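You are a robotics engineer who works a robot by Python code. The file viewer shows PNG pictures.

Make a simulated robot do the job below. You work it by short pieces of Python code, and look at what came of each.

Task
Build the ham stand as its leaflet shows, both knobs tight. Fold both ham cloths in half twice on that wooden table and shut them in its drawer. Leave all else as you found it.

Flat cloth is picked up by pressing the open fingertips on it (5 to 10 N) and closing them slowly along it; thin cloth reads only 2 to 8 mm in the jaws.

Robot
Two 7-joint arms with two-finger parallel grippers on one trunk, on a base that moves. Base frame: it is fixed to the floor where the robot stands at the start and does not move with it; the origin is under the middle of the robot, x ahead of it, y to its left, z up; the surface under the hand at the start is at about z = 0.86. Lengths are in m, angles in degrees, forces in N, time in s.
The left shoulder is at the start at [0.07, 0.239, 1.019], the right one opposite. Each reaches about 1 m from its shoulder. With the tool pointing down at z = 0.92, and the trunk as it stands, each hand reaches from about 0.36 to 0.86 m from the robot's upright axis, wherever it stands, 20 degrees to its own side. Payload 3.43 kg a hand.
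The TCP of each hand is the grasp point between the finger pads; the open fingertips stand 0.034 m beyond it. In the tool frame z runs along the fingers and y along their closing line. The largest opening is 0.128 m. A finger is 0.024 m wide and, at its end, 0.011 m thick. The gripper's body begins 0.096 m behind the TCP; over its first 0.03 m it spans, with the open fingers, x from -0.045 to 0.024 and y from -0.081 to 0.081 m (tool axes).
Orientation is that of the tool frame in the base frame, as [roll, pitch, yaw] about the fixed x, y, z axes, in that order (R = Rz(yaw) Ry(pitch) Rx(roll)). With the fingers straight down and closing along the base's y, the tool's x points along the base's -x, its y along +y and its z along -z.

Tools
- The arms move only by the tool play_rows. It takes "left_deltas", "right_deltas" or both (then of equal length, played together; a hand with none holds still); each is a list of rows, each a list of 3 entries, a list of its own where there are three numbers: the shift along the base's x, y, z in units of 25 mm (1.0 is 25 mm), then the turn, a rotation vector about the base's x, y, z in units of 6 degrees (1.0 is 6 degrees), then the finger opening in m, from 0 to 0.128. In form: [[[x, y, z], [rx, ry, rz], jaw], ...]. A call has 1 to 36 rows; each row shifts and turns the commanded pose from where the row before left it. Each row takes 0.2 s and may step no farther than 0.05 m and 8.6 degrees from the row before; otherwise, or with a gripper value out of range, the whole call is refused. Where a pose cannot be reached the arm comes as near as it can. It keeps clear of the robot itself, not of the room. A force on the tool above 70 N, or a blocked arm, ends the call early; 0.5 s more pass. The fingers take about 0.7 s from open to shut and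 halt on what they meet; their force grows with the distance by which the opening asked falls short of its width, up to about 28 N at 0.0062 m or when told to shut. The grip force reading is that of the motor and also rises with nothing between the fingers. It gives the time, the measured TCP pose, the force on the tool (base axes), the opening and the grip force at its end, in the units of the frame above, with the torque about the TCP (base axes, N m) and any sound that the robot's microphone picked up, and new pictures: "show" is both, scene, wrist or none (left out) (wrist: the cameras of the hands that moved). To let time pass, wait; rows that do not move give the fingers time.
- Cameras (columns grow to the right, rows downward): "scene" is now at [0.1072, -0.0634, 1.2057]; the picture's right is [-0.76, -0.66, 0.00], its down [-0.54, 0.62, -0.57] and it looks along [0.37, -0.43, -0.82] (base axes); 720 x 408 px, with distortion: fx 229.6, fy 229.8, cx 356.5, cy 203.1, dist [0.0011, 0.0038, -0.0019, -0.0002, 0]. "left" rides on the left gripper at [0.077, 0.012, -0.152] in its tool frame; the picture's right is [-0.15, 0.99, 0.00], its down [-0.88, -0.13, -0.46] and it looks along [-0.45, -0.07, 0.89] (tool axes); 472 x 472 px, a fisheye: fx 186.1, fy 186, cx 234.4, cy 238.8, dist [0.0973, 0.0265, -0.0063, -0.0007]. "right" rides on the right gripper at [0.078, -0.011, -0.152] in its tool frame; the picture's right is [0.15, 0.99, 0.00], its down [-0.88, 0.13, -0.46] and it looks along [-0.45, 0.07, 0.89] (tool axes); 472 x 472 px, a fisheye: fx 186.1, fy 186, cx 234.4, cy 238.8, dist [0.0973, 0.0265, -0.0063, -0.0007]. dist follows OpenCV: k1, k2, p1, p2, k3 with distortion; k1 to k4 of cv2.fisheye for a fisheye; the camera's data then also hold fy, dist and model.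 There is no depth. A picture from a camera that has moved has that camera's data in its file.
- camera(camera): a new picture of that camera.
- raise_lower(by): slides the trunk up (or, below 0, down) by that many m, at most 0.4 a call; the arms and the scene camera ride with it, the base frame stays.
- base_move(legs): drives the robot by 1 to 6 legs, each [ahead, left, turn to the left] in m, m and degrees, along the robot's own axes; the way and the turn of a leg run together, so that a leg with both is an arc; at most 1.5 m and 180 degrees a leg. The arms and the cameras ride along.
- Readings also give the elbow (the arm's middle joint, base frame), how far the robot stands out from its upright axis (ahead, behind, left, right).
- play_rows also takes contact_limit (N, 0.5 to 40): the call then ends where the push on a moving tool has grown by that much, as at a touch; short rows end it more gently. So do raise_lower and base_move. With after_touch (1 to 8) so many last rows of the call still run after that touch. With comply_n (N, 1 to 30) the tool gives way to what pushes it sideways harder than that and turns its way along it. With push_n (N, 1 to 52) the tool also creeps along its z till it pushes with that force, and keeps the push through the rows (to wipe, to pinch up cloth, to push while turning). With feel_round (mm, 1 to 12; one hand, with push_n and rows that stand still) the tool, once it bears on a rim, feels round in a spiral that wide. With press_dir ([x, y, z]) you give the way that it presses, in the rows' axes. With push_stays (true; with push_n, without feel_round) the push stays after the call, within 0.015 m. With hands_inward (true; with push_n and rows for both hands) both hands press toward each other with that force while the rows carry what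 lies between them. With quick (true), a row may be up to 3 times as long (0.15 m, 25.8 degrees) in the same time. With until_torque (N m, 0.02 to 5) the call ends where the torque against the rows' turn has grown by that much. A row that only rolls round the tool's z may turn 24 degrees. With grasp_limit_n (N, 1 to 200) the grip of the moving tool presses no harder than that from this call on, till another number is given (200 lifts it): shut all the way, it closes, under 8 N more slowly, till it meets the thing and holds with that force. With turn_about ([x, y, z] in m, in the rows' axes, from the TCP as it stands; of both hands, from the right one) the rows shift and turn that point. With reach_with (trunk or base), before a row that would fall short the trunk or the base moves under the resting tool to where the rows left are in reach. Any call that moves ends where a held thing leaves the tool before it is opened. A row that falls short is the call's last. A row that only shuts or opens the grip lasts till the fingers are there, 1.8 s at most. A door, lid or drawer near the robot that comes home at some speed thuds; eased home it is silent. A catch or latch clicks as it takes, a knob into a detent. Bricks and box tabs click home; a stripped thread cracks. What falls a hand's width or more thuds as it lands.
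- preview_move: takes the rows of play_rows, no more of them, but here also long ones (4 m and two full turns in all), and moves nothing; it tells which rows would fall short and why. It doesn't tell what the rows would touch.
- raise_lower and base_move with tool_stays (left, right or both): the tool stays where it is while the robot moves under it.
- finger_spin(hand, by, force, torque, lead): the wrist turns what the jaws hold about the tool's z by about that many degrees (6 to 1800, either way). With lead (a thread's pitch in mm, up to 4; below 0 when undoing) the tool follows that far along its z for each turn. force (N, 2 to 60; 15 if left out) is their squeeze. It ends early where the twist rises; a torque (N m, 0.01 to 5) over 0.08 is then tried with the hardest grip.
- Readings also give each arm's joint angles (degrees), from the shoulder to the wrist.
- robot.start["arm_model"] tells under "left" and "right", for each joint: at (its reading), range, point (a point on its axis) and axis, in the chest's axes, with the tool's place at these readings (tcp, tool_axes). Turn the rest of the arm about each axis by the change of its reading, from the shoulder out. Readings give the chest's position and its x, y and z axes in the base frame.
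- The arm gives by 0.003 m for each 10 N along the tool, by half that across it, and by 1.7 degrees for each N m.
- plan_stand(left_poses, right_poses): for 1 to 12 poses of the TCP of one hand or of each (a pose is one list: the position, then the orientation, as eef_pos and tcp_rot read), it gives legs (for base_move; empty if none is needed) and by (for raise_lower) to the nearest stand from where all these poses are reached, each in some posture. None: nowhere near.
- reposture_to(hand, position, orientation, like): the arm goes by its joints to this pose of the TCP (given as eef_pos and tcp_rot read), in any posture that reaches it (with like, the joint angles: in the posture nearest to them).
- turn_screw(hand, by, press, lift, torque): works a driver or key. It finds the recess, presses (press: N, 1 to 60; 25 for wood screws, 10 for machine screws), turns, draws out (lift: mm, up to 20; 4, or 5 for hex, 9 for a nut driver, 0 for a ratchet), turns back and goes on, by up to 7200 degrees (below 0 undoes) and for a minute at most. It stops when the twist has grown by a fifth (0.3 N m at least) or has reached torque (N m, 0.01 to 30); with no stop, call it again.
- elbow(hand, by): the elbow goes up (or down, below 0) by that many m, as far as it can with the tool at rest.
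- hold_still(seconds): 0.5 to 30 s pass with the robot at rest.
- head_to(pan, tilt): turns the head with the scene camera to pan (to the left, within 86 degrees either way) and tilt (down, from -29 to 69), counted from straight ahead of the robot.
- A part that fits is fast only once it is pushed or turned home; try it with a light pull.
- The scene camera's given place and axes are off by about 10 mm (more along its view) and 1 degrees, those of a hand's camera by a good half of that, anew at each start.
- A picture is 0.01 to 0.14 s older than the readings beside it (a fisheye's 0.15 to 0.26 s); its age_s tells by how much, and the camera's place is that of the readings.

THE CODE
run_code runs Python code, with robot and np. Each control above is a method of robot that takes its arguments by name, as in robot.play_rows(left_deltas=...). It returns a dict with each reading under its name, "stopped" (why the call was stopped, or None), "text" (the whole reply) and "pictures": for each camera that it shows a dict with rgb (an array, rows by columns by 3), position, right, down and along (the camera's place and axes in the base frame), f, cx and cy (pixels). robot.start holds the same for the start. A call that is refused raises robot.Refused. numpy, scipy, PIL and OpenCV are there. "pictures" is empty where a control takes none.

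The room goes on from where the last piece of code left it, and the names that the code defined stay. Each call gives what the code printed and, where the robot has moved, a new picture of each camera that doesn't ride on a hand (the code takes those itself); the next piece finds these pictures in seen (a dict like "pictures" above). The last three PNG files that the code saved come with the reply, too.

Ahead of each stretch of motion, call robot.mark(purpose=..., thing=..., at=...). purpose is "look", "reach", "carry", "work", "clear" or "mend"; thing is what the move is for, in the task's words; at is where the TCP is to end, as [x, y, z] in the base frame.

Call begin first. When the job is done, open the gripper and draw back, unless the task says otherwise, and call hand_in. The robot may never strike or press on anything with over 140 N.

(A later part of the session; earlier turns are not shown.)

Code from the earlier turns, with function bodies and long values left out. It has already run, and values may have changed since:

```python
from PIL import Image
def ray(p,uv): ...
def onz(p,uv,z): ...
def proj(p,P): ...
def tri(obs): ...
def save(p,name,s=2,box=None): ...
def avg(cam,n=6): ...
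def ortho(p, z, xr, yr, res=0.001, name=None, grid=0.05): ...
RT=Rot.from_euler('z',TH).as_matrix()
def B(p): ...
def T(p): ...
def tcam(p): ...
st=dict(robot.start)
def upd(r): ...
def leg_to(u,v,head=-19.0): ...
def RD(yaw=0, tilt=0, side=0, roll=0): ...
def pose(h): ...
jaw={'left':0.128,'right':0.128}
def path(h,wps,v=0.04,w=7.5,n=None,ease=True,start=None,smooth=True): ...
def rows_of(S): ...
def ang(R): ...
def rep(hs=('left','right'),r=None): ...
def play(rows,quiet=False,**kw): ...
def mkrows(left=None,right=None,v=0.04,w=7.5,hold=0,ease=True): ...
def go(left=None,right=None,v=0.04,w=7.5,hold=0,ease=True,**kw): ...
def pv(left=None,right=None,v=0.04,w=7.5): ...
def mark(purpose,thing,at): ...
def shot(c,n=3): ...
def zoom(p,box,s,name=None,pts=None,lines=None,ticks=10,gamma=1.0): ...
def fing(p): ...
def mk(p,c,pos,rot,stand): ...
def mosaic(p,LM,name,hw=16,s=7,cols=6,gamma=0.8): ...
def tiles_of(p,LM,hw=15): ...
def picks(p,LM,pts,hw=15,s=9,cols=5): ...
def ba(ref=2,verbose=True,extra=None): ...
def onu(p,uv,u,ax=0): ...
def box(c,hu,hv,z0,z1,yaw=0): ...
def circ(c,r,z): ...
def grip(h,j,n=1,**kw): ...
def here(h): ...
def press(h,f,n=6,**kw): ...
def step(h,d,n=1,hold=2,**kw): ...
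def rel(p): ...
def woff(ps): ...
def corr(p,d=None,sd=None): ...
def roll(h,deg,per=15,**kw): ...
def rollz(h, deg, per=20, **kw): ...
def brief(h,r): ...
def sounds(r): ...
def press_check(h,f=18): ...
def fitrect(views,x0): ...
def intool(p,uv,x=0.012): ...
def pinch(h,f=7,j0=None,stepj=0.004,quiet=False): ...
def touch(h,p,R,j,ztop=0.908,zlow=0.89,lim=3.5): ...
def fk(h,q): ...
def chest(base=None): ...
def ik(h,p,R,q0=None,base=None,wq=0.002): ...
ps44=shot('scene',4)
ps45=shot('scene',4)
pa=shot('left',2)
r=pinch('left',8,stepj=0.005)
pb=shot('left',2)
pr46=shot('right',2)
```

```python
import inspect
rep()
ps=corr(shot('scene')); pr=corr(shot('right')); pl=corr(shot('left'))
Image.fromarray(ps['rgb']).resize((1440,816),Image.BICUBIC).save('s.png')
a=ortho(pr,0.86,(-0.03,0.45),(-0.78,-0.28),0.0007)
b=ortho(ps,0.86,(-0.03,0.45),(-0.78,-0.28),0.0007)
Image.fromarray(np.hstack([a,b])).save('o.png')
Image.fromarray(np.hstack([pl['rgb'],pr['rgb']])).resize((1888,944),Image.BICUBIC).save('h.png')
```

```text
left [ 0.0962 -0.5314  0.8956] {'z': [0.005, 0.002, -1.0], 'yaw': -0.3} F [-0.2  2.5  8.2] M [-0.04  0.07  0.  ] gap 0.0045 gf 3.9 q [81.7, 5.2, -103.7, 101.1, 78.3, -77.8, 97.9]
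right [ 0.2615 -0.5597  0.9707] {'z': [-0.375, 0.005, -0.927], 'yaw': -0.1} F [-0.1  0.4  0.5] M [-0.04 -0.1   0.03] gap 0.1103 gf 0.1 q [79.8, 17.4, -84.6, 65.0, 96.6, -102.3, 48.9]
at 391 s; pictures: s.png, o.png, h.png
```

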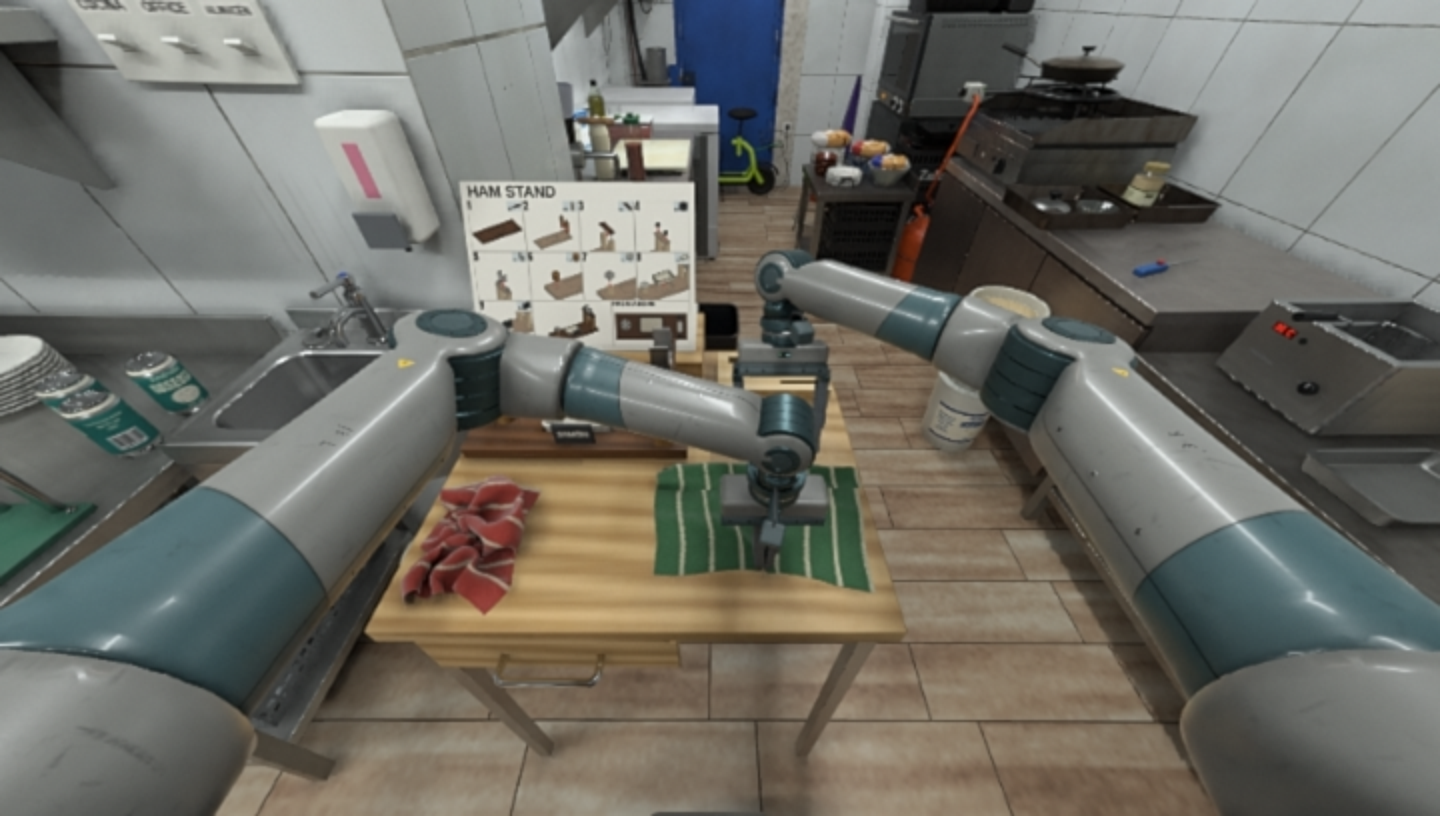

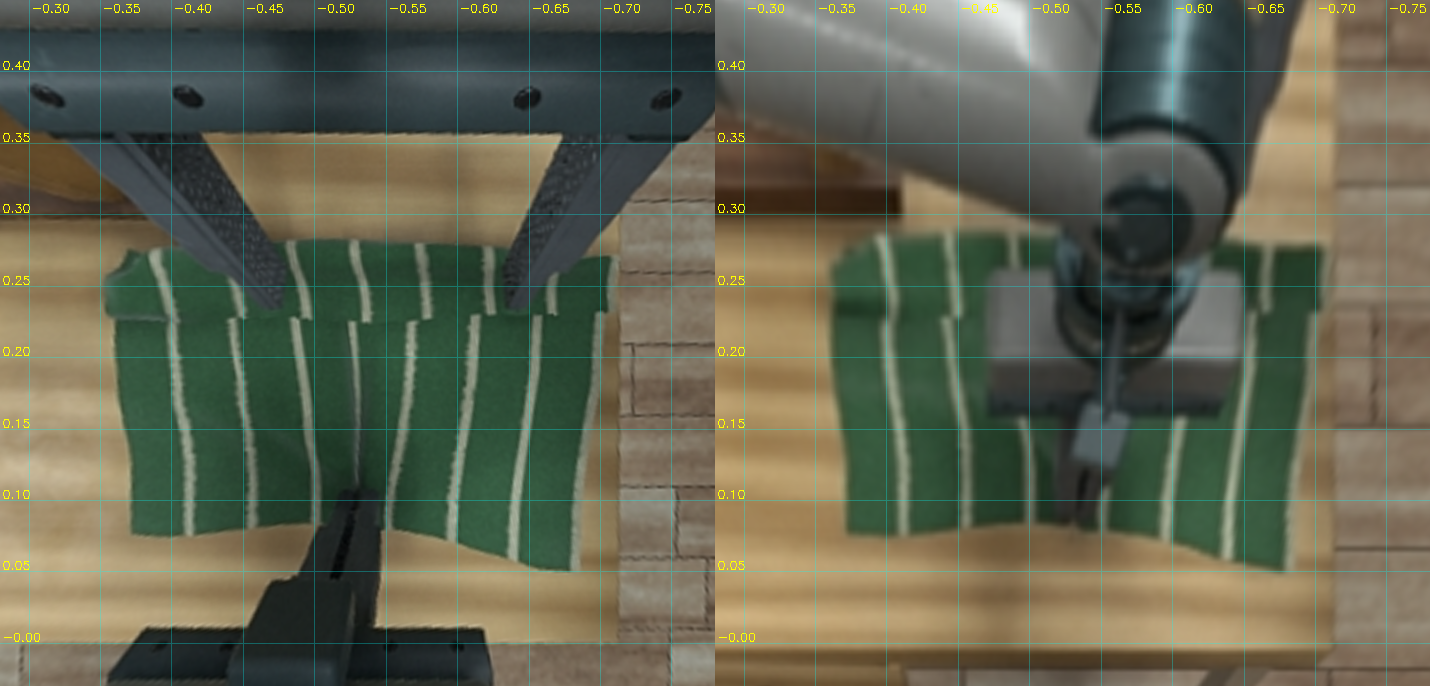

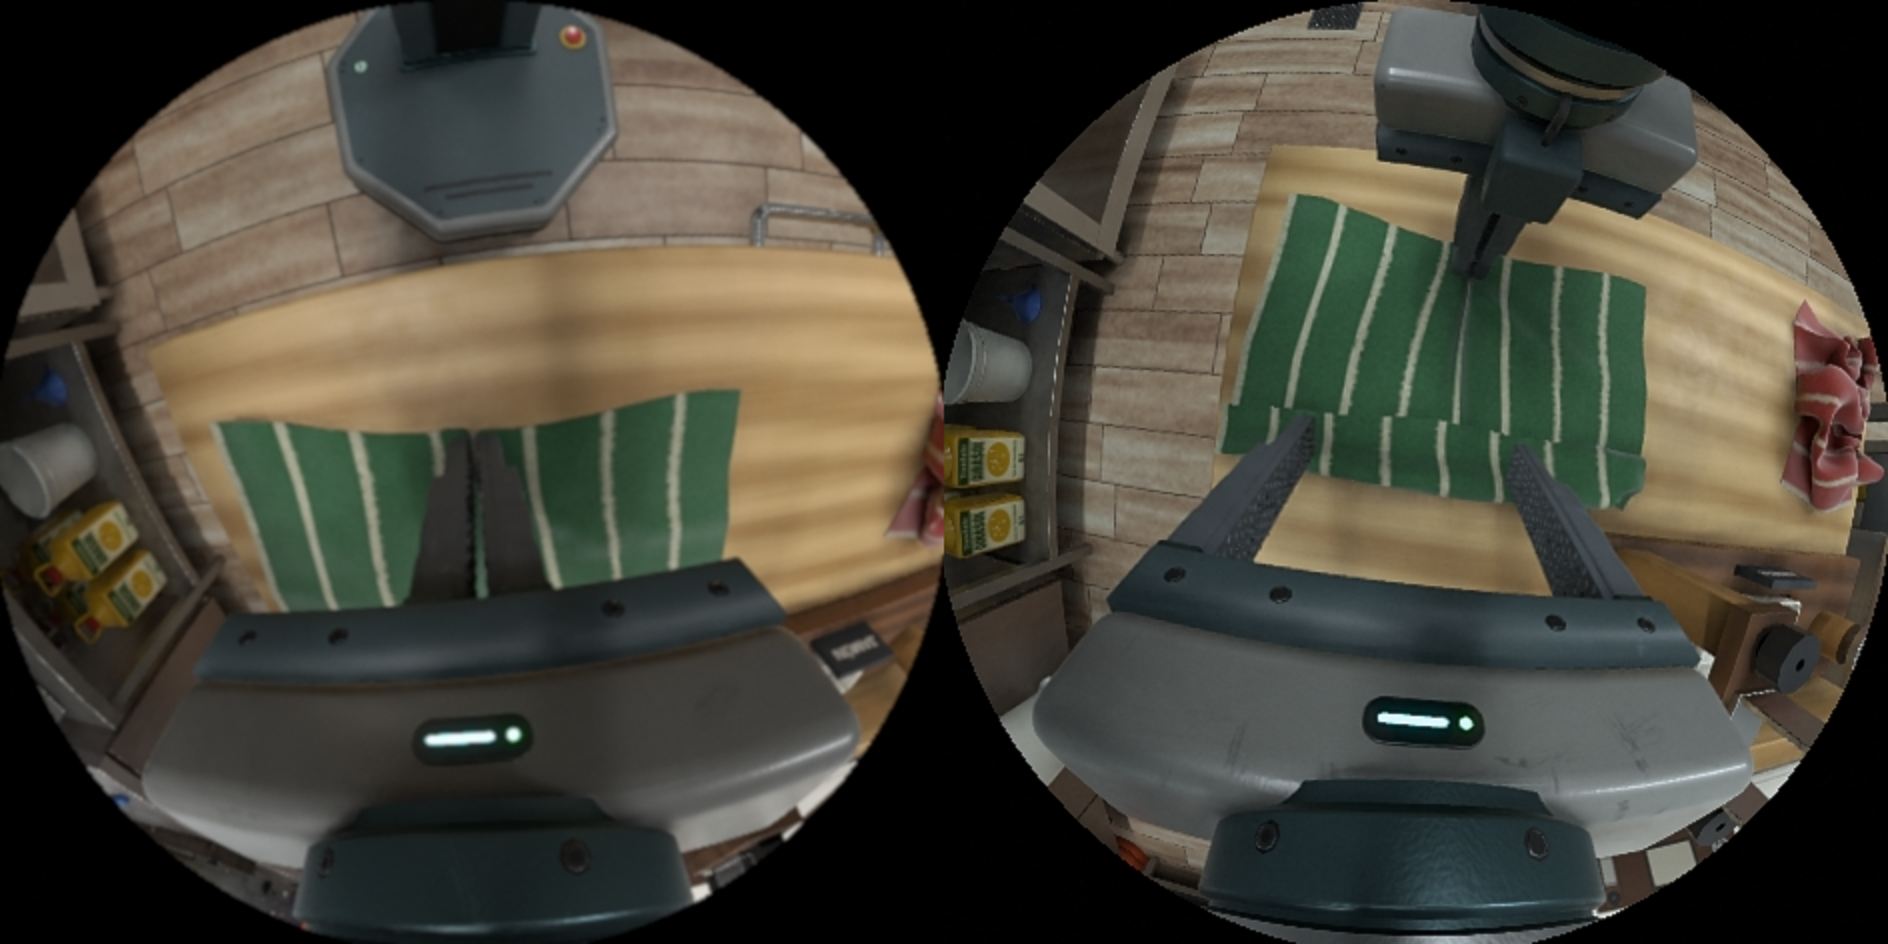

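```python
mark('reach','green ham cloth',[0.241,-0.532,0.90])
R=RD(0,-22)
go(right=[([0.241,-0.532,0.914],R,0.11)],v=0.025,quiet=True)
r=go(right=[([0.241,-0.532,0.892],R,0.11)],v=0.004,ease=False,contact_limit=3.5)
```

```text
STOPPED: stopped in row 6 (right hand): the force on the tool changed by as much as was asked; the commanded pose now lies on the row's line, as far along as the tool got
  > right joints allow a turn about the tool's z of: [120.0, -220.0]
  > stopped in row 6 (right hand): the force on the tool changed by as much as was asked; the commanded pose now lies on the row's line, as far along as the tool got
right [ 0.2417 -0.533   0.8992] {'z': [-0.376, -0.001, -0.927], 'yaw': -0.1} F [-0.5  0.3  1.8] M [ 0.05 -0.13  0.02] gap 0.1103 gf 0.0 q [73.9, 15.0, -85.7, 64.9, 92.6, -97.7, 50.5]
at 394 s; pictures: scene
```

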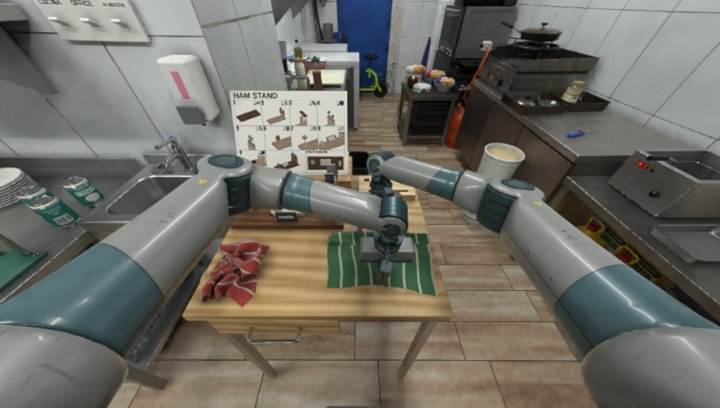

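```python
mark('work','green ham cloth',[0.345,-0.532,0.897])
d=RT@np.array([0.104,0,0])/0.025/13
rows=[[[0,0,0],[0,0,0],0.11]]*2+[[[float(x) for x in d],[0,0,0],0.11]]*13+[[[0,0,0],[0,0,0],0.11]]*1
r=play({'right':rows},push_n=4,press_dir=[0,0,-1])
rep('left')
pr=corr(shot('right'))
a=ortho(pr,0.86,(-0.03,0.45),(-0.78,-0.28),0.0007,'o.png')
Image.fromarray(pr['rgb']).resize((944,944),Image.BICUBIC).save('h.png')
```

```text
STOPPED: stopped in row 14 (left hand): the force on the tool passed its limit at 90 N (the readings are from after the stop) (hand on the other arm); the commanded pose is now the measured one
  > right hand out of reach, approached as far as the arm can: row 13 (row 13: the arm is stretched; short by 0.002 m and 0.0 degrees)
  > right joints allow a turn about the tool's z of: [0.0, -190.0]
  > the right forearm leant on something, up to 39 N
  > hardest press of base, trunk or arm so far: 37 N
  > stops so far: 1, the hardest at 90 N
  > stopped in row 14 (left hand): the force on the tool passed its limit at 90 N (the readings are from after the stop) (hand on the other arm); the commanded pose is now the measured one
right [ 0.3324 -0.5358  0.8988] {'z': [-0.378, -0.003, -0.926], 'yaw': -0.3} F [-0.2  0.7  0.5] M [-0.1  -0.09  0.03] gap 0.1103 gf 0.1 q [79.1, -7.1, -108.1, 10.6, 111.0, -97.3, 17.7]
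left [ 0.0972 -0.5282  0.8958] {'z': [0.004, 0.003, -1.0], 'yaw': -0.2} F [-0.6  0.6  1.5] M [-0.05 -0.04  0.01] gap 0.0025 gf 28.1 q [81.7, 5.6, -103.7, 101.4, 78.3, -77.8, 97.9]
at 398 s; hardest force stop 90 N; hardest press of base, trunk or arm so far: 37 N; pictures: scene, o.png, h.png
```

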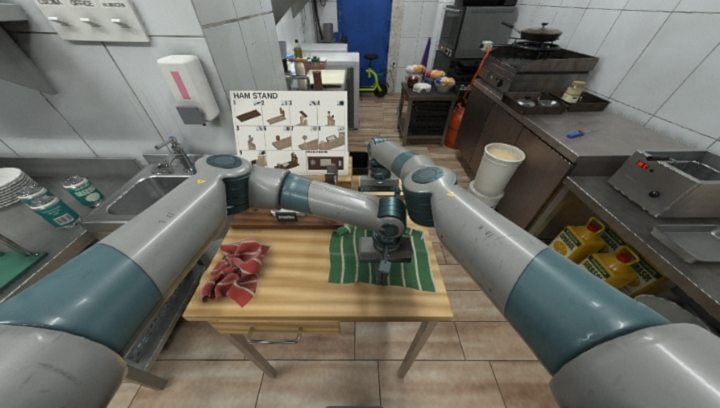

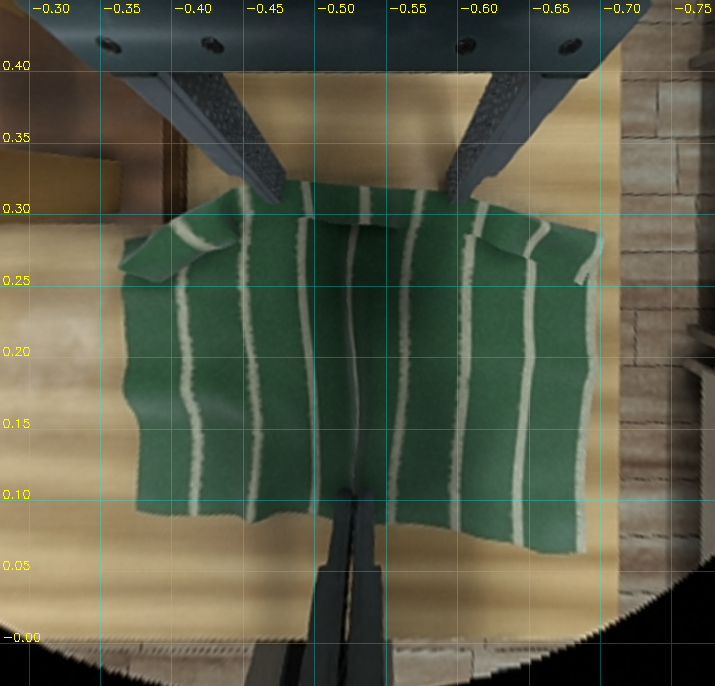

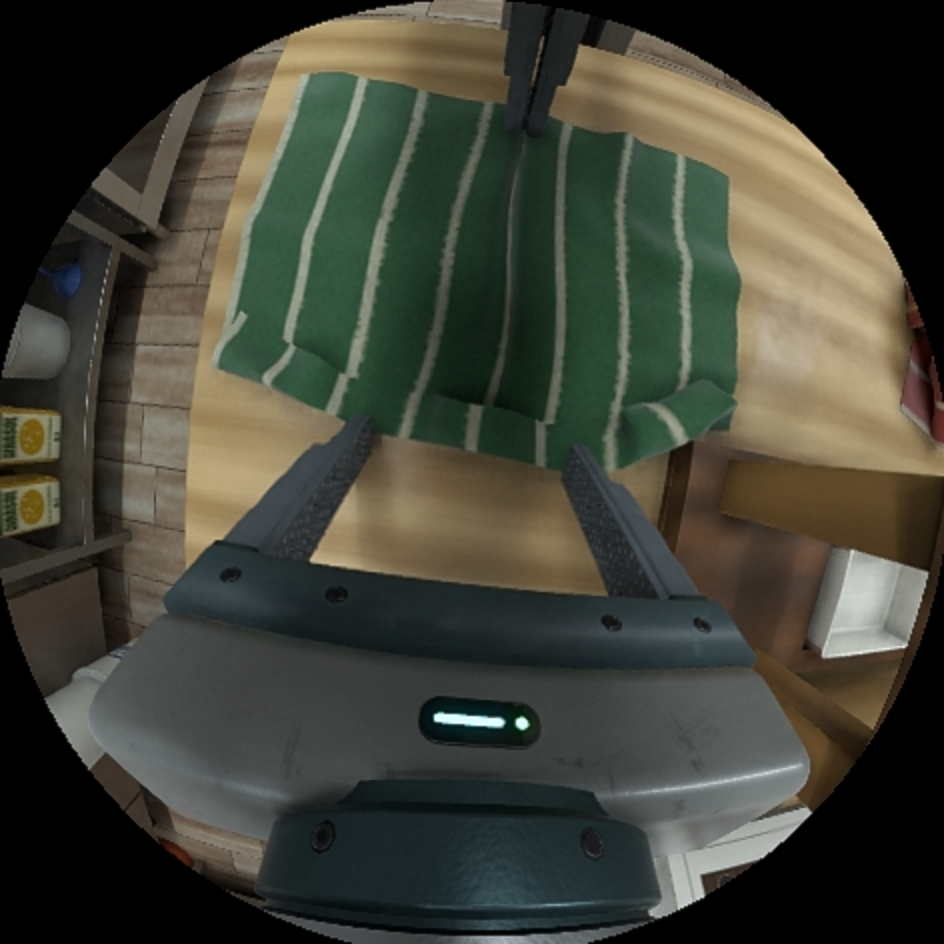

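```python
def caps(h,q,base=None,j=0.05,dz=0):
    c,C=chest(base); t,R,pts=fk(h,q); P=[C@x+c+[0,0,dz] for x in pts]; t=C@t+c+[0,0,dz]; R=C@R
    L=lambda x:t+R@np.array(x,float)
    sy=0.012 if h=='left' else -0.011
    return {'upper':(P[1],P[3],0.062),'fore1':(P[3],P[4],0.06),'fore2':(P[4],P[5],0.05),'wrist':(P[5],L([0,0,-0.14]),0.05),
            'body':(L([-0.01,-0.052,-0.125]),L([-0.01,0.052,-0.125]),0.045),'cam':(L([0.08,sy,-0.16]),L([0.04,0,-0.19]),0.028),
            'f1':(L([0,j/2+0.012,-0.09]),L([0,j/2+0.005,0.025]),0.014),'f2':(L([0,-j/2-0.012,-0.09]),L([0,-j/2-0.005,0.025]),0.014)}
def segd(a,b,c,d):
    s=np.linspace(0,1,25)[:,None]; A=a+(b-a)*s; e=d-c
    t=np.clip((A-c)@e/(e@e),0,1)[:,None]; return np.linalg.norm(A-(c+t*e),axis=1).min()
def clear(ql=None,qr=None,base=None,n=3):
    ql=st['left_joint angles'] if ql is None else ql; qr=st['right_joint angles'] if qr is None else qr
    A=caps('left',ql,base); Bc=caps('right',qr,base)
    o=sorted((round(segd(a[0],a[1],b[0],b[1])-a[2]-b[2],3),ka,kb) for ka,a in A.items() for kb,b in Bc.items())
    return [(float(x[0]),x[1],x[2]) for x in o[:n]]
print(clear())
for h in('left','right'):
    print(h,{k:np.round(v[0],3) for k,v in caps(h,st[h+'_joint angles']).items()})
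print(clear(qr=[73.9, 15.0, -85.7, 64.9, 92.6, -97.7, 50.5]))
for u,tl in[(0.33,-15),(0.32,-8),(0.30,0),(0.34,0),(0.36,0)]:
    q=ik('right',[u,-0.532,0.905],RD(0,tl)); print(u,tl,q,clear(qr=q[0]))
pv(right=[([0.325,-0.534,0.92],RD(0,-12),0.08),([0.30,-0.53,0.915],RD(0,0),0.05)],v=0.02,w=5)
```

```text
[(-0.015, 'fore2', 'upper'), (-0.015, 'wrist', 'upper'), (-0.014, 'fore2', 'fore1')]
left {'upper': array([-0.317, -0.209,  1.282]), 'fore1': array([ 0.107, -0.198,  1.212]), 'fore2': array([ 0.124, -0.305,  1.183]), 'wrist': array([ 0.093, -0.527,  1.134]), 'body': array([ 0.104, -0.579,  1.023]), 'cam': array([ 0.014, -0.515,  1.057]), 'f1': array([ 0.095, -0.49 ,  0.988]), 'f2': array([ 0.094, -0.564,  0.988])}
right {'upper': array([-0.316, -0.688,  1.283]), 'fore1': array([ 0.095, -0.603,  1.193]), 'fore2': array([ 0.206, -0.601,  1.175]), 'wrist': array([ 0.418, -0.533,  1.12 ]), 'body': array([ 0.386, -0.586,  1.014]), 'cam': array([ 0.315, -0.544,  1.08 ]), 'f1': array([ 0.364, -0.497,  0.985]), 'f2': array([ 0.363, -0.571,  0.985])}
[(0.054, 'wrist', 'cam'), (0.061, 'body', 'cam'), (0.065, 'fore2', 'cam')]
0.33 -15 (array([  84.,    5., -108.,   41.,  109.,  -85.,   34.]), 0.0, 0.0, array([ 0.11, -0.69,  1.23])) [(0.073, 'fore2', 'fore1'), (0.073, 'wrist', 'fore1'), (0.08, 'fore2', 'upper')]
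0.32 -8 (array([  86.,   11., -108.,   58.,  102.,  -77.,   45.]), 0.0, 0.0, array([ 0.11, -0.74,  1.24])) [(0.092, 'wrist', 'cam'), (0.095, 'body', 'cam'), (0.098, 'fore2', 'fore1')]
0.3 0 (array([  86.,   17., -106.,   74.,   91.,  -72.,   58.]), 0.0, 0.0, array([ 0.1 , -0.78,  1.24])) [(0.05, 'wrist', 'cam'), (0.052, 'body', 'cam'), (0.067, 'fore2', 'cam')]
0.34 0 (array([  86.,   13., -108.,   63.,   95.,  -72.,   49.]), 0.0, 0.0, array([ 0.11, -0.75,  1.24])) [(0.085, 'body', 'cam'), (0.086, 'wrist', 'cam'), (0.096, 'fore2', 'fore2')]
0.36 0 (array([  86.,   11., -108.,   56.,   98.,  -72.,   45.]), 0.0, 0.0, array([ 0.11, -0.73,  1.24])) [(0.102, 'fore2', 'fore1'), (0.102, 'wrist', 'fore1'), (0.105, 'fore2', 'fore2')]
6 rows: every row is in reach
at 398 s; hardest press of base, trunk or arm so far: 37 N; pictures: scene
```

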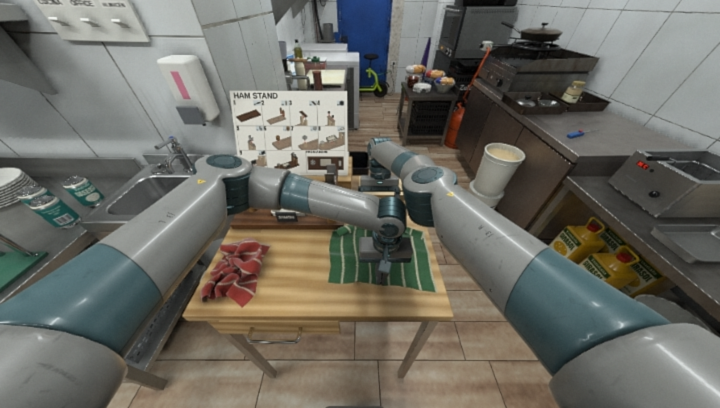

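```python
mark('mend','green ham cloth',[0.31,-0.532,0.925])
r=go(right=[([0.325,-0.536,0.918],RD(0,-16),0.10),([0.31,-0.532,0.925],RD(0,0),0.045)],v=0.02,w=5,hold=2)
rep('left'); print(clear())
pr=corr(shot('right'))
a=ortho(pr,0.86,(0.03,0.40),(-0.74,-0.32),0.0004,'o.png')
Image.fromarray(pr['rgb']).resize((944,944),Image.BICUBIC).save('h.png')
```

```text
> right joints allow a turn about the tool's z of: [120.0, -220.0]
  > the left wrist leant on something, up to 14 N
  > hardest press of base, trunk or arm so far: 37 N
  > stops so far: 1, the hardest at 90 N
right [ 0.3053 -0.5309  0.9264] {'z': [-0.002, 0.005, -1.0], 'yaw': 0.3} F [-0.3 -0.1  0. ] M [ 0.02 -0.05 -0.02] gap 0.0451 gf 0.0 q [91.0, 16.4, -111.3, 75.0, 96.6, -69.7, 57.0]
left [ 0.0969 -0.5299  0.8958] {'z': [0.005, 0.002, -1.0], 'yaw': -0.3} F [-0.1  0.2  1.3] M [-0.06 -0.    0.01] gap 0.0025 gf 27.8 q [81.7, 5.5, -103.6, 101.4, 78.3, -77.8, 97.9]
[(0.052, 'wrist', 'cam'), (0.06, 'fore2', 'cam'), (0.063, 'body', 'cam')]
at 400 s; hardest press of base, trunk or arm so far: 37 N; pictures: scene, o.png, h.png
```

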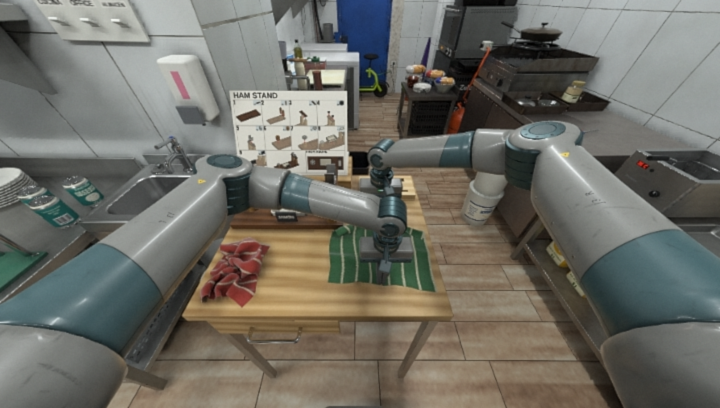

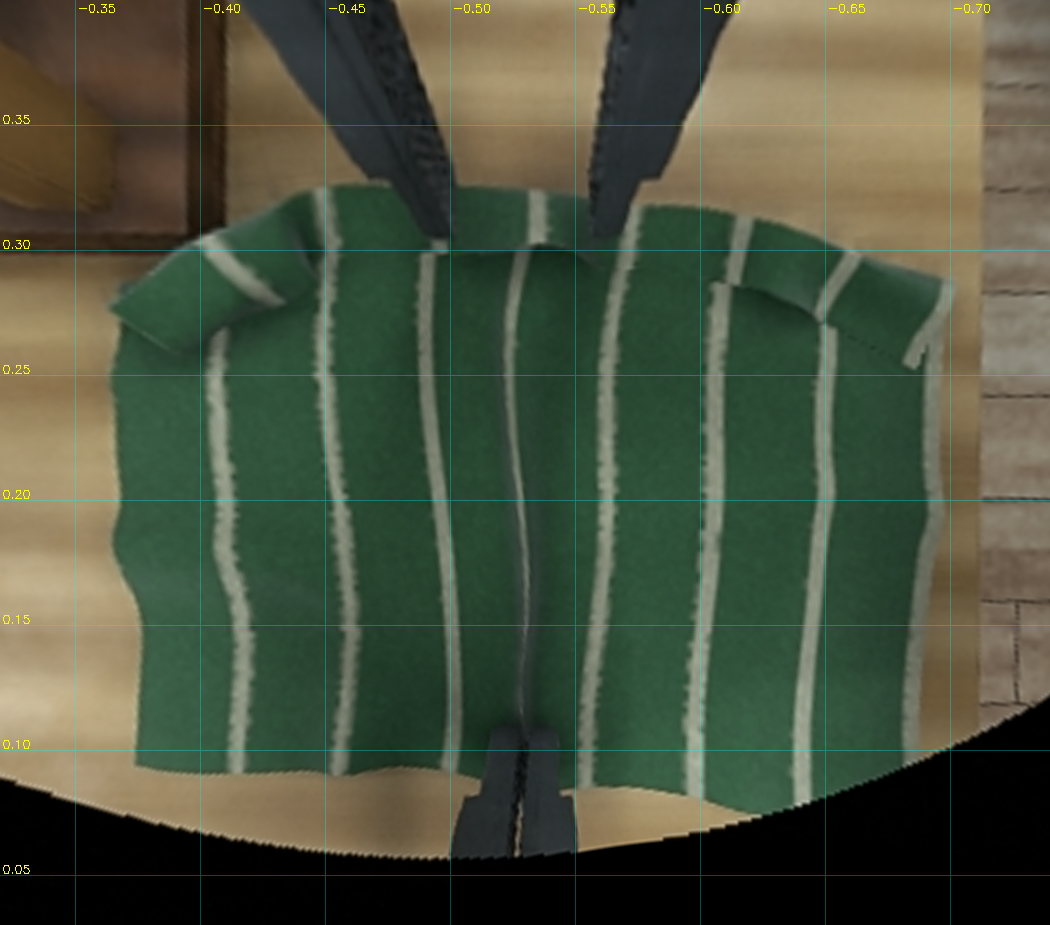

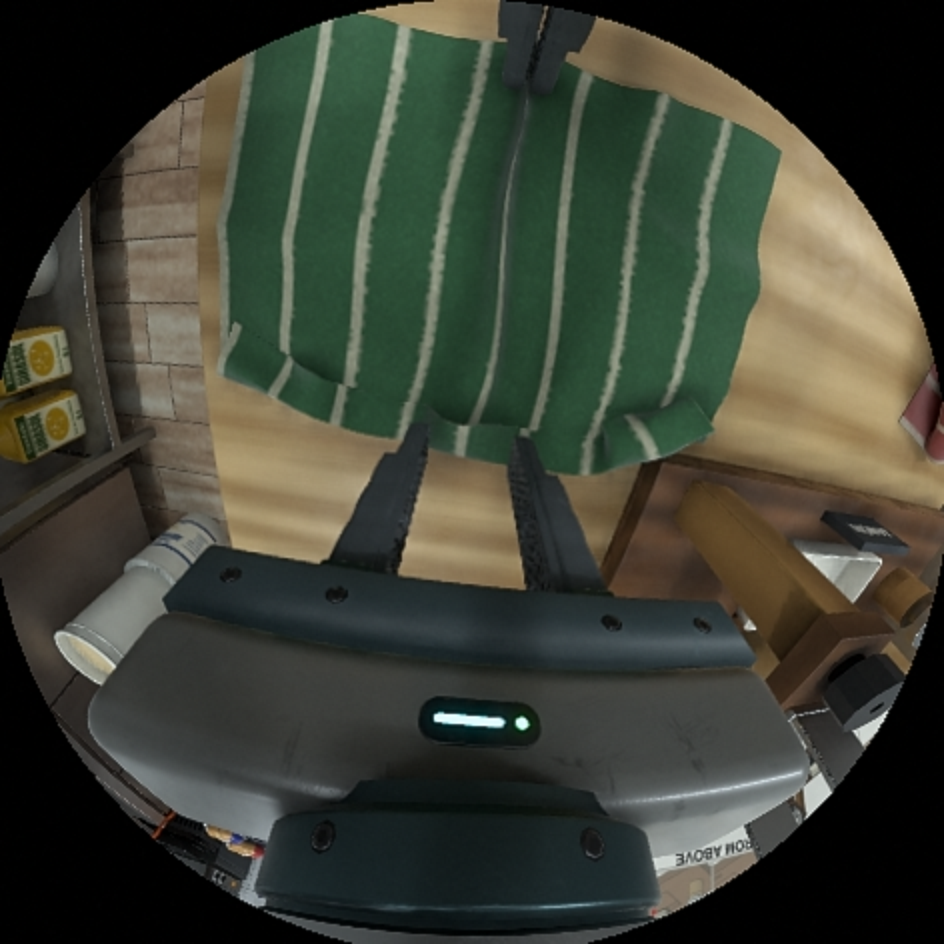

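```python
OBS={'post':([0.30,-0.395,0.857],[0.45,-0.347,1.075]),'board':([0.297,-0.412,0.857],[0.447,-0.01,0.888]),'sign':([0.305,-0.25,0.857],[0.33,-0.175,0.925]),
     'block':([0.34,-0.11,0.857],[0.43,-0.025,0.97]),'leaf':([0.458,-0.435,0.857],[0.63,0.0,1.23]),'table':([0,-0.716,0.82],[0.62,0,0.857])}
def boxd(a,b,lo,hi):
    s=np.linspace(0,1,25)[:,None]; A=a+(b-a)*s
    return np.linalg.norm(A-np.clip(A,lo,hi),axis=1).min()
def check(left=None,right=None,v=0.04,w=7.5,base=None,start=None,q0=None,verbose=False):
    W={h:x for h,x in(('left',left),('right',right)) if x is not None}
    S0=lambda h:None if start is None else start[h]
    N=max(len(path(h,W[h],v,w,start=S0(h)))-1 for h in W)
    P={h:path(h,W[h],v,w,n=N,start=S0(h)) for h in W}
    q={h:np.array(st[h+'_joint angles'] if q0 is None else q0[h],float) for h in('left','right')}
    best=(9,);bo=(9,);err=0;J=dict(jaw)
    for i in range(N+1):
        for h in W:
            s=ik(h,P[h][i][0],P[h][i][1],q0=q[h],base=base); q[h]=s[0]; err=max(err,s[1],s[2]); J[h]=P[h][i][2]
        c=clear(q['left'],q['right'],base,1)[0]
        if c[0]<best[0]: best=c+(i,)
        for h in W:
            for k,cp in caps(h,q[h],base,J[h]).items():
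                for o,(lo,hi) in OBS.items():
                    if o=='table' and k in('f1','f2'): continue
                    d=boxd(cp[0],cp[1],lo,hi)-cp[2]
                    if d<bo[0]: bo=(round(float(d),3),h,k,o,i)
        if verbose: print(i,q,c)
    print(N,'rows; arms',best,'room',bo,'ik err',err,'q',q['left'],q['right'])
    return {h:P[h][-1] for h in W},q
L1=[([0.09,-0.53,0.900],RD(0),0.0),([0.052,-0.53,0.900],RD(0),0.0)]
R1=[([0.30,-0.56,0.97],RD(10),0.05),([0.24,-0.66,0.99],RD(30),0.05)]
e,q=check(L1,R1,v=0.03)
L2=[([0.052,-0.53,0.902],RD(0),0.03),([0.055,-0.525,0.95],RD(-5),0.05),([0.17,-0.385,0.97],RD(-90),0.05)]
R2=[([0.24,-0.665,0.99],RD(40),0.05),([0.22,-0.68,0.99],RD(50),0.05),([0.155,-0.68,0.97],RD(90),0.05)]
e,q=check(L2,R2,start=e,q0=q)
e,q=check([([0.185,-0.385,0.896],RD(-90),0.05)],[([0.16,-0.675,0.896],RD(90),0.05)],start=e,q0=q)
e,q=check([([0.13,-0.37,1.05],RD(-90),0.0)],[([0.13,-0.69,1.05],RD(90),0.0)],start=e,q0=q)
```

```text
7 rows; arms (0.055, 'wrist', 'cam', 0) room (0.035, 'right', 'body', 'post', 0) ik err 0 q [  82.    5. -104.  108.   77.  -78.  105.] [  98.   37. -110.   97.   94.  -74.   29.]
15 rows; arms (0.065, 'body', 'body', 6) room (0.035, 'left', 'body', 'post', 15) ik err 0 q [  91.   24. -103.  105.   87.  -78.   -9.] [  96.   45. -111.  114.   87.  -73.  -21.]
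3 rows; arms (0.174, 'body', 'body', 3) room (0.019, 'left', 'body', 'post', 3) ik err 0 q [  85.   22. -106.   99.   82.  -73.  -12.] [  89.   42. -113.  110.   81.  -68.  -21.]
6 rows; arms (0.174, 'body', 'body', 0) room (0.019, 'left', 'body', 'post', 0) ik err 0 q [  98.   27. -100.  114.   94.  -82.   -4.] [ 104.   49. -108.  120.   95.  -79.  -21.]
at 400 s; hardest press of base, trunk or arm so far: 37 N; pictures: none, as the robot has not moved
```

```python
mark('mend','green ham cloth',[0.05,-0.53,0.90])
r=go(left=[([0.092,-0.53,0.900],RD(0),0.0),([0.05,-0.53,0.900],RD(0),0.0)],right=R1,v=0.03)
mark('reach','green ham cloth',[0.17,-0.385,0.97])
L2=[([0.05,-0.53,0.902],RD(0),0.035),([0.052,-0.527,0.95],RD(-5),0.05),([0.165,-0.385,0.965],RD(-90),0.05)]
R2=[([0.24,-0.665,0.99],RD(40),0.05),([0.22,-0.68,0.99],RD(50),0.05),([0.15,-0.675,0.965],RD(90),0.05)]
grip('left',0.035,quiet=True)
r=go(L2[1:],R2[1:],hold=2); print(clear())
ps=corr(shot('scene')); pr=corr(shot('right')); pl=corr(shot('left'))
a=ortho(ps,0.86,(-0.03,0.37),(-0.76,-0.30),0.0007)
b=ortho(pl,0.86,(-0.03,0.37),(-0.76,-0.30),0.0007)
c=ortho(pr,0.86,(-0.03,0.37),(-0.76,-0.30),0.0007)
Image.fromarray(np.hstack([b,a,c])).save('o.png')
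```

```text
> left joints allow a turn about the tool's z of: [280.0, -70.0]
  > right joints allow a turn about the tool's z of: [140.0, -200.0]
  > hardest press of base, trunk or arm so far: 37 N
  > stops so far: 1, the hardest at 90 N
left [ 0.0505 -0.5301  0.8997] {'z': [-0.003, 0.002, -1.0], 'yaw': 0.2} F [ 0.1 -0.1 -0.2] M [-0.    0.01  0.01] gap 0.0025 gf 28.1 q [81.1, 5.1, -103.7, 108.4, 76.8, -79.3, 105.7]
right [ 0.2403 -0.6602  0.9902] {'z': [0.005, 0.001, -1.0], 'yaw': 29.9} F [-0.4  0.4 -0.2] M [-0.06 -0.06 -0.01] gap 0.049 gf 0.0 q [99.0, 36.5, -111.9, 98.0, 94.5, -72.4, 29.7]
  > left joints allow a turn about the tool's z of: [160.0, -180.0]
  > right joints allow a turn about the tool's z of: [190.0, -150.0]
  > hardest press of base, trunk or arm so far: 37 N
  > stops so far: 1, the hardest at 90 N
left [ 0.165  -0.3847  0.9653] {'z': [-0.005, -0.007, -1.0], 'yaw': -90.2} F [-0.4 -0.1 -0.3] M [ 0.02 -0.07  0.01] gap 0.0504 gf 0.1 q [90.6, 24.5, -103.2, 106.3, 87.0, -77.0, -8.2]
right [ 0.15   -0.675   0.9649] {'z': [-0.004, 0.003, -1.0], 'yaw': 90.2} F [ 0.2  0.5 -0.1] M [-0.07  0.02 -0.01] gap 0.049 gf 0.0 q [97.6, 43.9, -113.4, 115.2, 87.3, -71.2, -19.4]
[(0.182, 'body', 'body'), (0.187, 'body', 'wrist'), (0.188, 'wrist', 'body')]
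at 406 s; hardest press of base, trunk or arm so far: 37 N; pictures: scene, o.png
```

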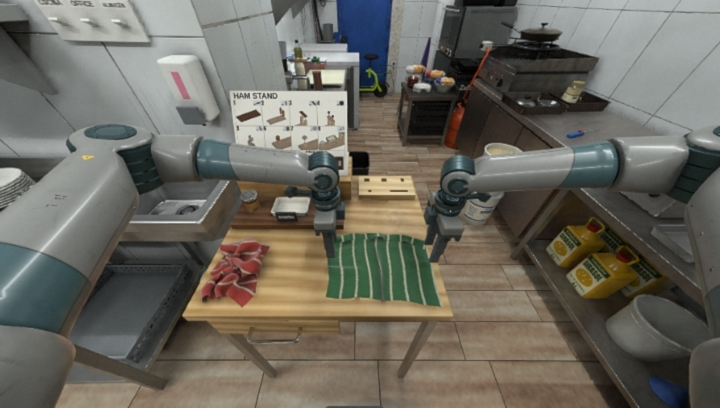

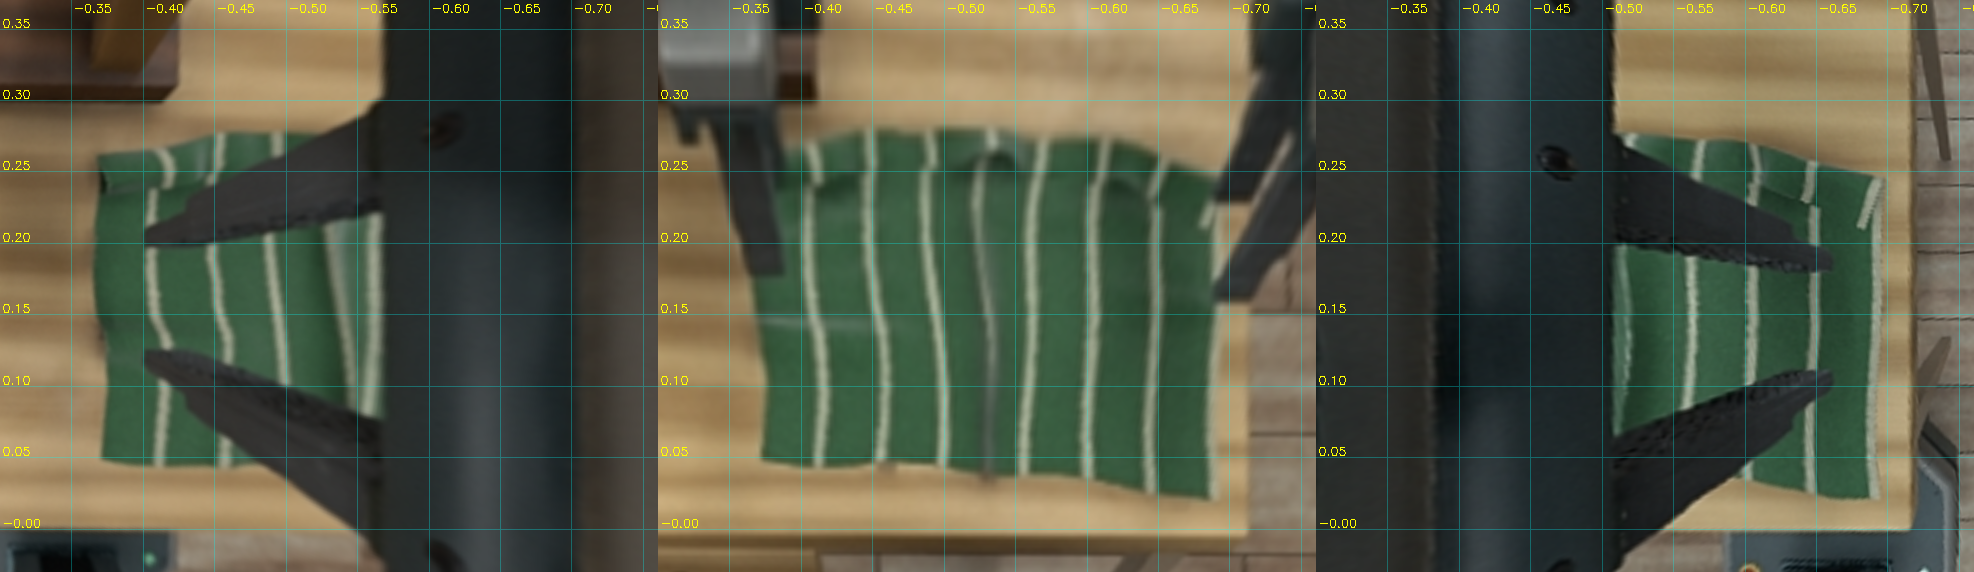

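```python
b=ortho(pl,0.859,(0.0,0.31),(-0.56,-0.33),0.0003,grid=0.02)
c=ortho(pr,0.859,(0.0,0.31),(-0.73,-0.50),0.0003,grid=0.02)
Image.fromarray(np.hstack([b,c])).save('o.png')
zoom(ps,(310,220,460,320),9,'z.png',gamma=0.7)
```

```text
at 406 s; hardest press of base, trunk or arm so far: 37 N; pictures: o.png, z.png
```

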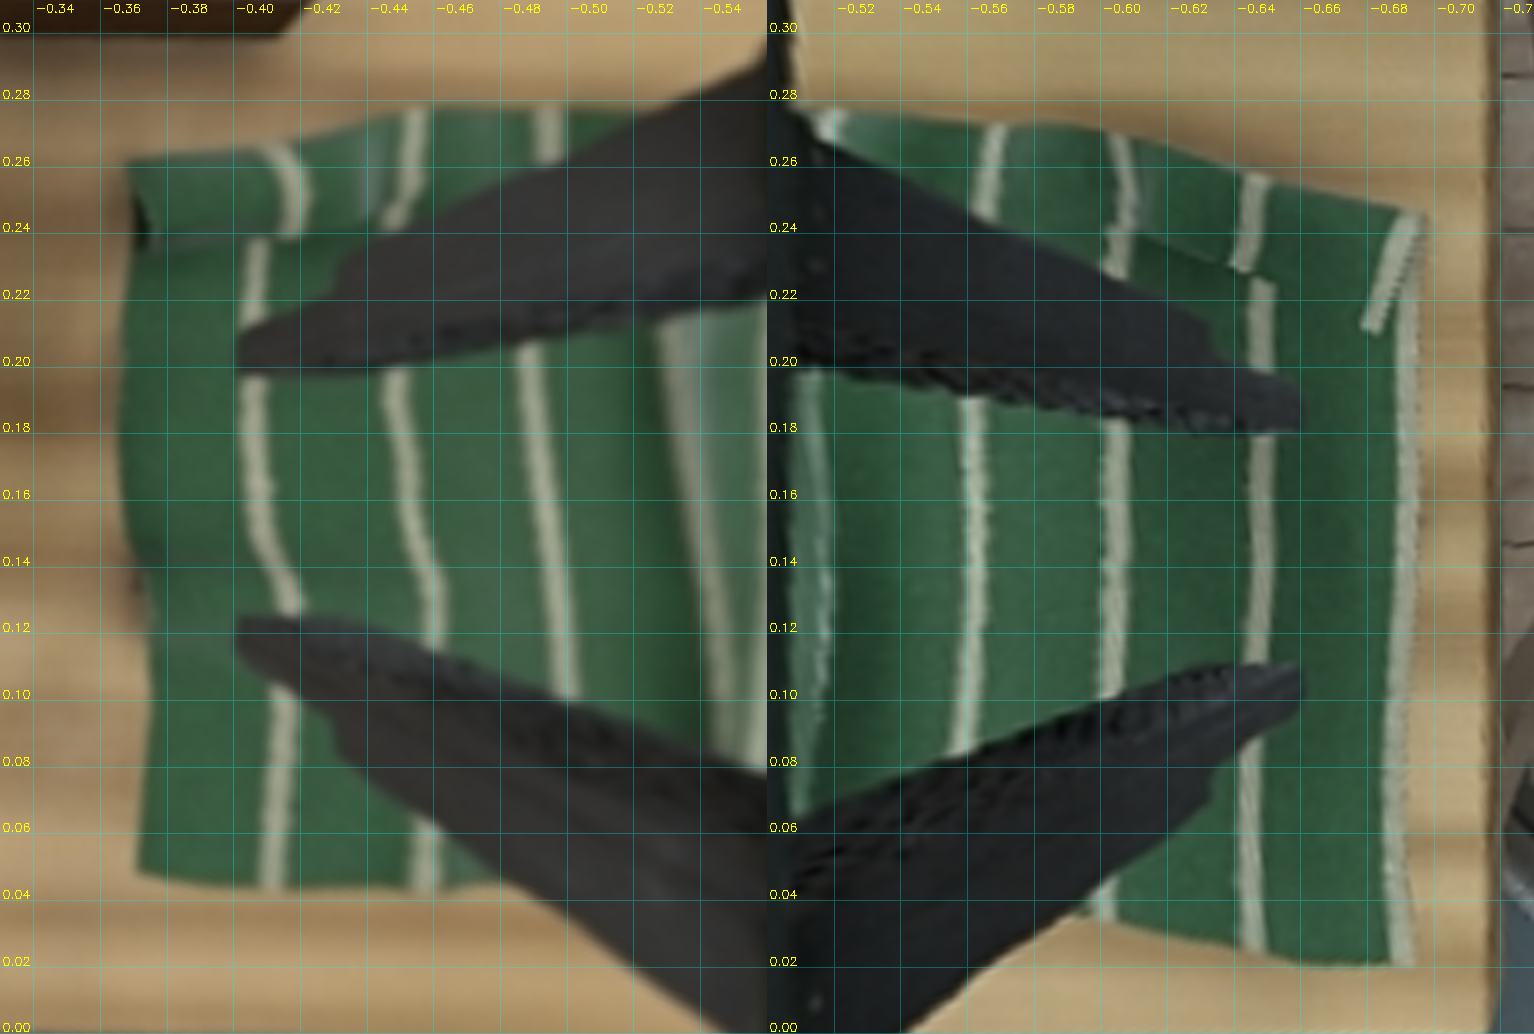

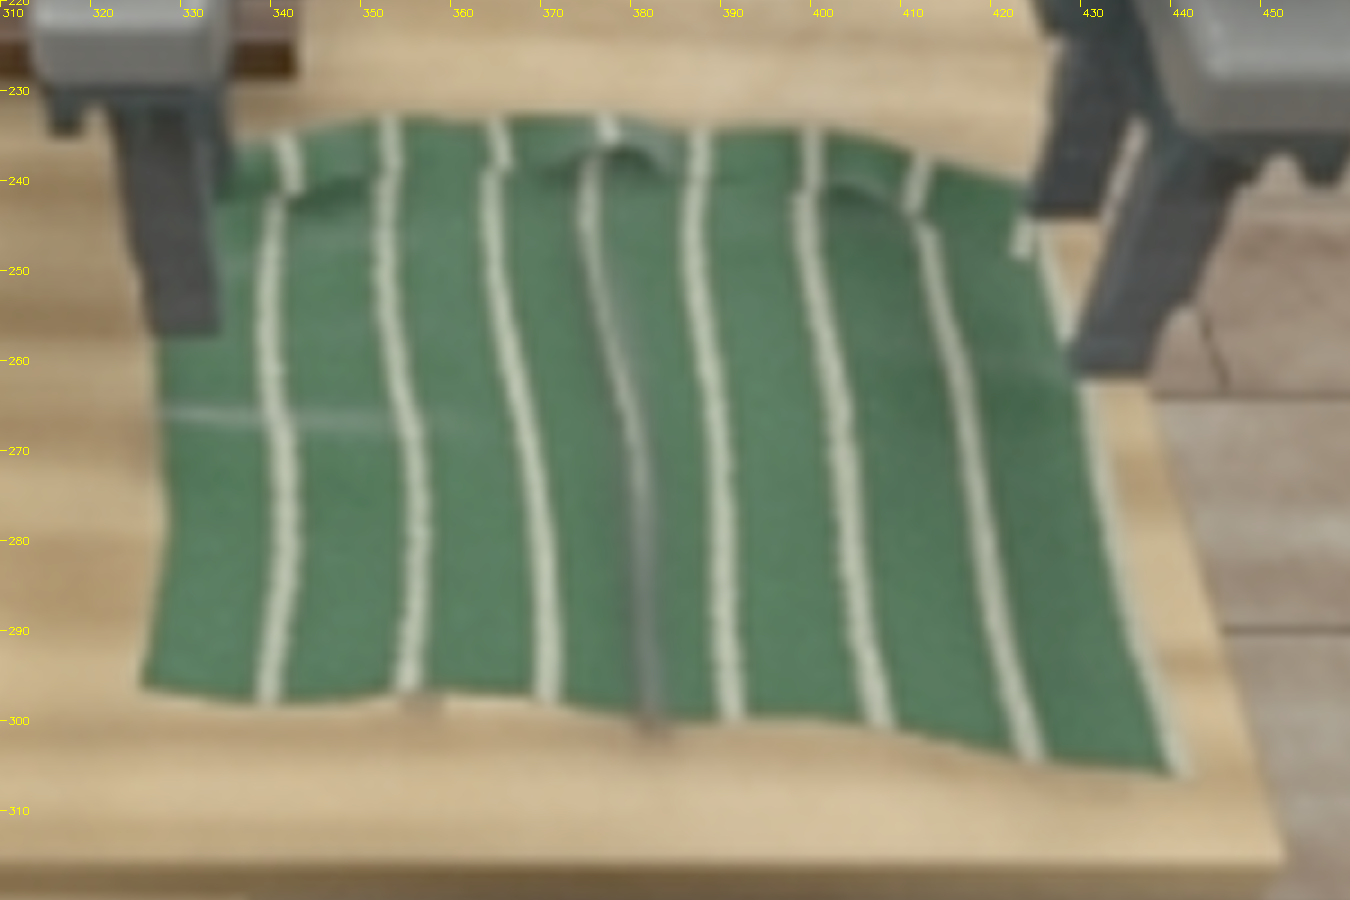

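```python
def pinch2(f=8,j0=0.05,stepj=0.005,hs=('left','right'),**kw):
    js=[j0,j0,j0]+list(np.arange(j0-stepj,0.0115,-stepj))+[0.0,0.0]
    return play({h:[[[0,0,0],[0,0,0],float(j)] for j in js] for h in hs},push_n=f,**kw)
mark('reach','green ham cloth',[0.170,-0.380,0.897])
go([([0.170,-0.380,0.925],RD(-90),0.05),([0.170,-0.380,0.8975],RD(-90),0.05)],[([0.153,-0.681,0.925],RD(90),0.05),([0.153,-0.681,0.8975],RD(90),0.05)],v=0.018,hold=1)
mark('work','green ham cloth',[0.170,-0.380,0.896])
r=pinch2()
pr=corr(shot('right')); pl=corr(shot('left'))
Image.fromarray(np.hstack([pl['rgb'],pr['rgb']])).resize((1888,944),Image.BICUBIC).save('h.png')
```

```text
> left joints allow a turn about the tool's z of: [160.0, -180.0]
  > right joints allow a turn about the tool's z of: [190.0, -150.0]
  > hardest press of base, trunk or arm so far: 37 N
  > stops so far: 1, the hardest at 90 N
left [ 0.1698 -0.3803  0.8967] {'z': [0.002, 0.003, -1.0], 'yaw': -90.2} F [-0.3  0.3  0. ] M [-0.05 -0.05  0.01] gap 0.0504 gf 0.2 q [84.9, 23.3, -107.0, 102.5, 80.5, -72.7, -8.8]
right [ 0.1527 -0.6808  0.8972] {'z': [0.0, -0.005, -1.0], 'yaw': 90.1} F [-0.6  0.8  0.5] M [-0.12 -0.11  0.01] gap 0.049 gf 0.2 q [90.9, 42.5, -116.2, 111.5, 80.3, -66.2, -19.0]
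  > left joints allow a turn about the tool's z of: [160.0, -180.0]
  > right joints allow a turn about the tool's z of: [190.0, -150.0]
  > hardest press of base, trunk or arm so far: 37 N
  > stops so far: 1, the hardest at 90 N
left [ 0.1696 -0.38    0.8956] {'z': [0.0, 0.0, -1.0], 'yaw': -89.7} F [-0.4  0.9  7.6] M [-0.1  -0.04 -0.01] gap 0.0098 gf 27.7 q [84.5, 23.4, -106.7, 102.2, 80.5, -72.7, -8.8]
right [ 0.1531 -0.6802  0.8963] {'z': [0.007, -0.005, -1.0], 'yaw': 90.2} F [ 0.1 -0.1  8.1] M [-0.05 -0.13  0.01] gap 0.0042 gf 4.4 q [90.5, 42.5, -115.9, 111.4, 79.7, -66.3, -19.0]
at 416 s; hardest press of base, trunk or arm so far: 37 N; pictures: scene, h.png
```

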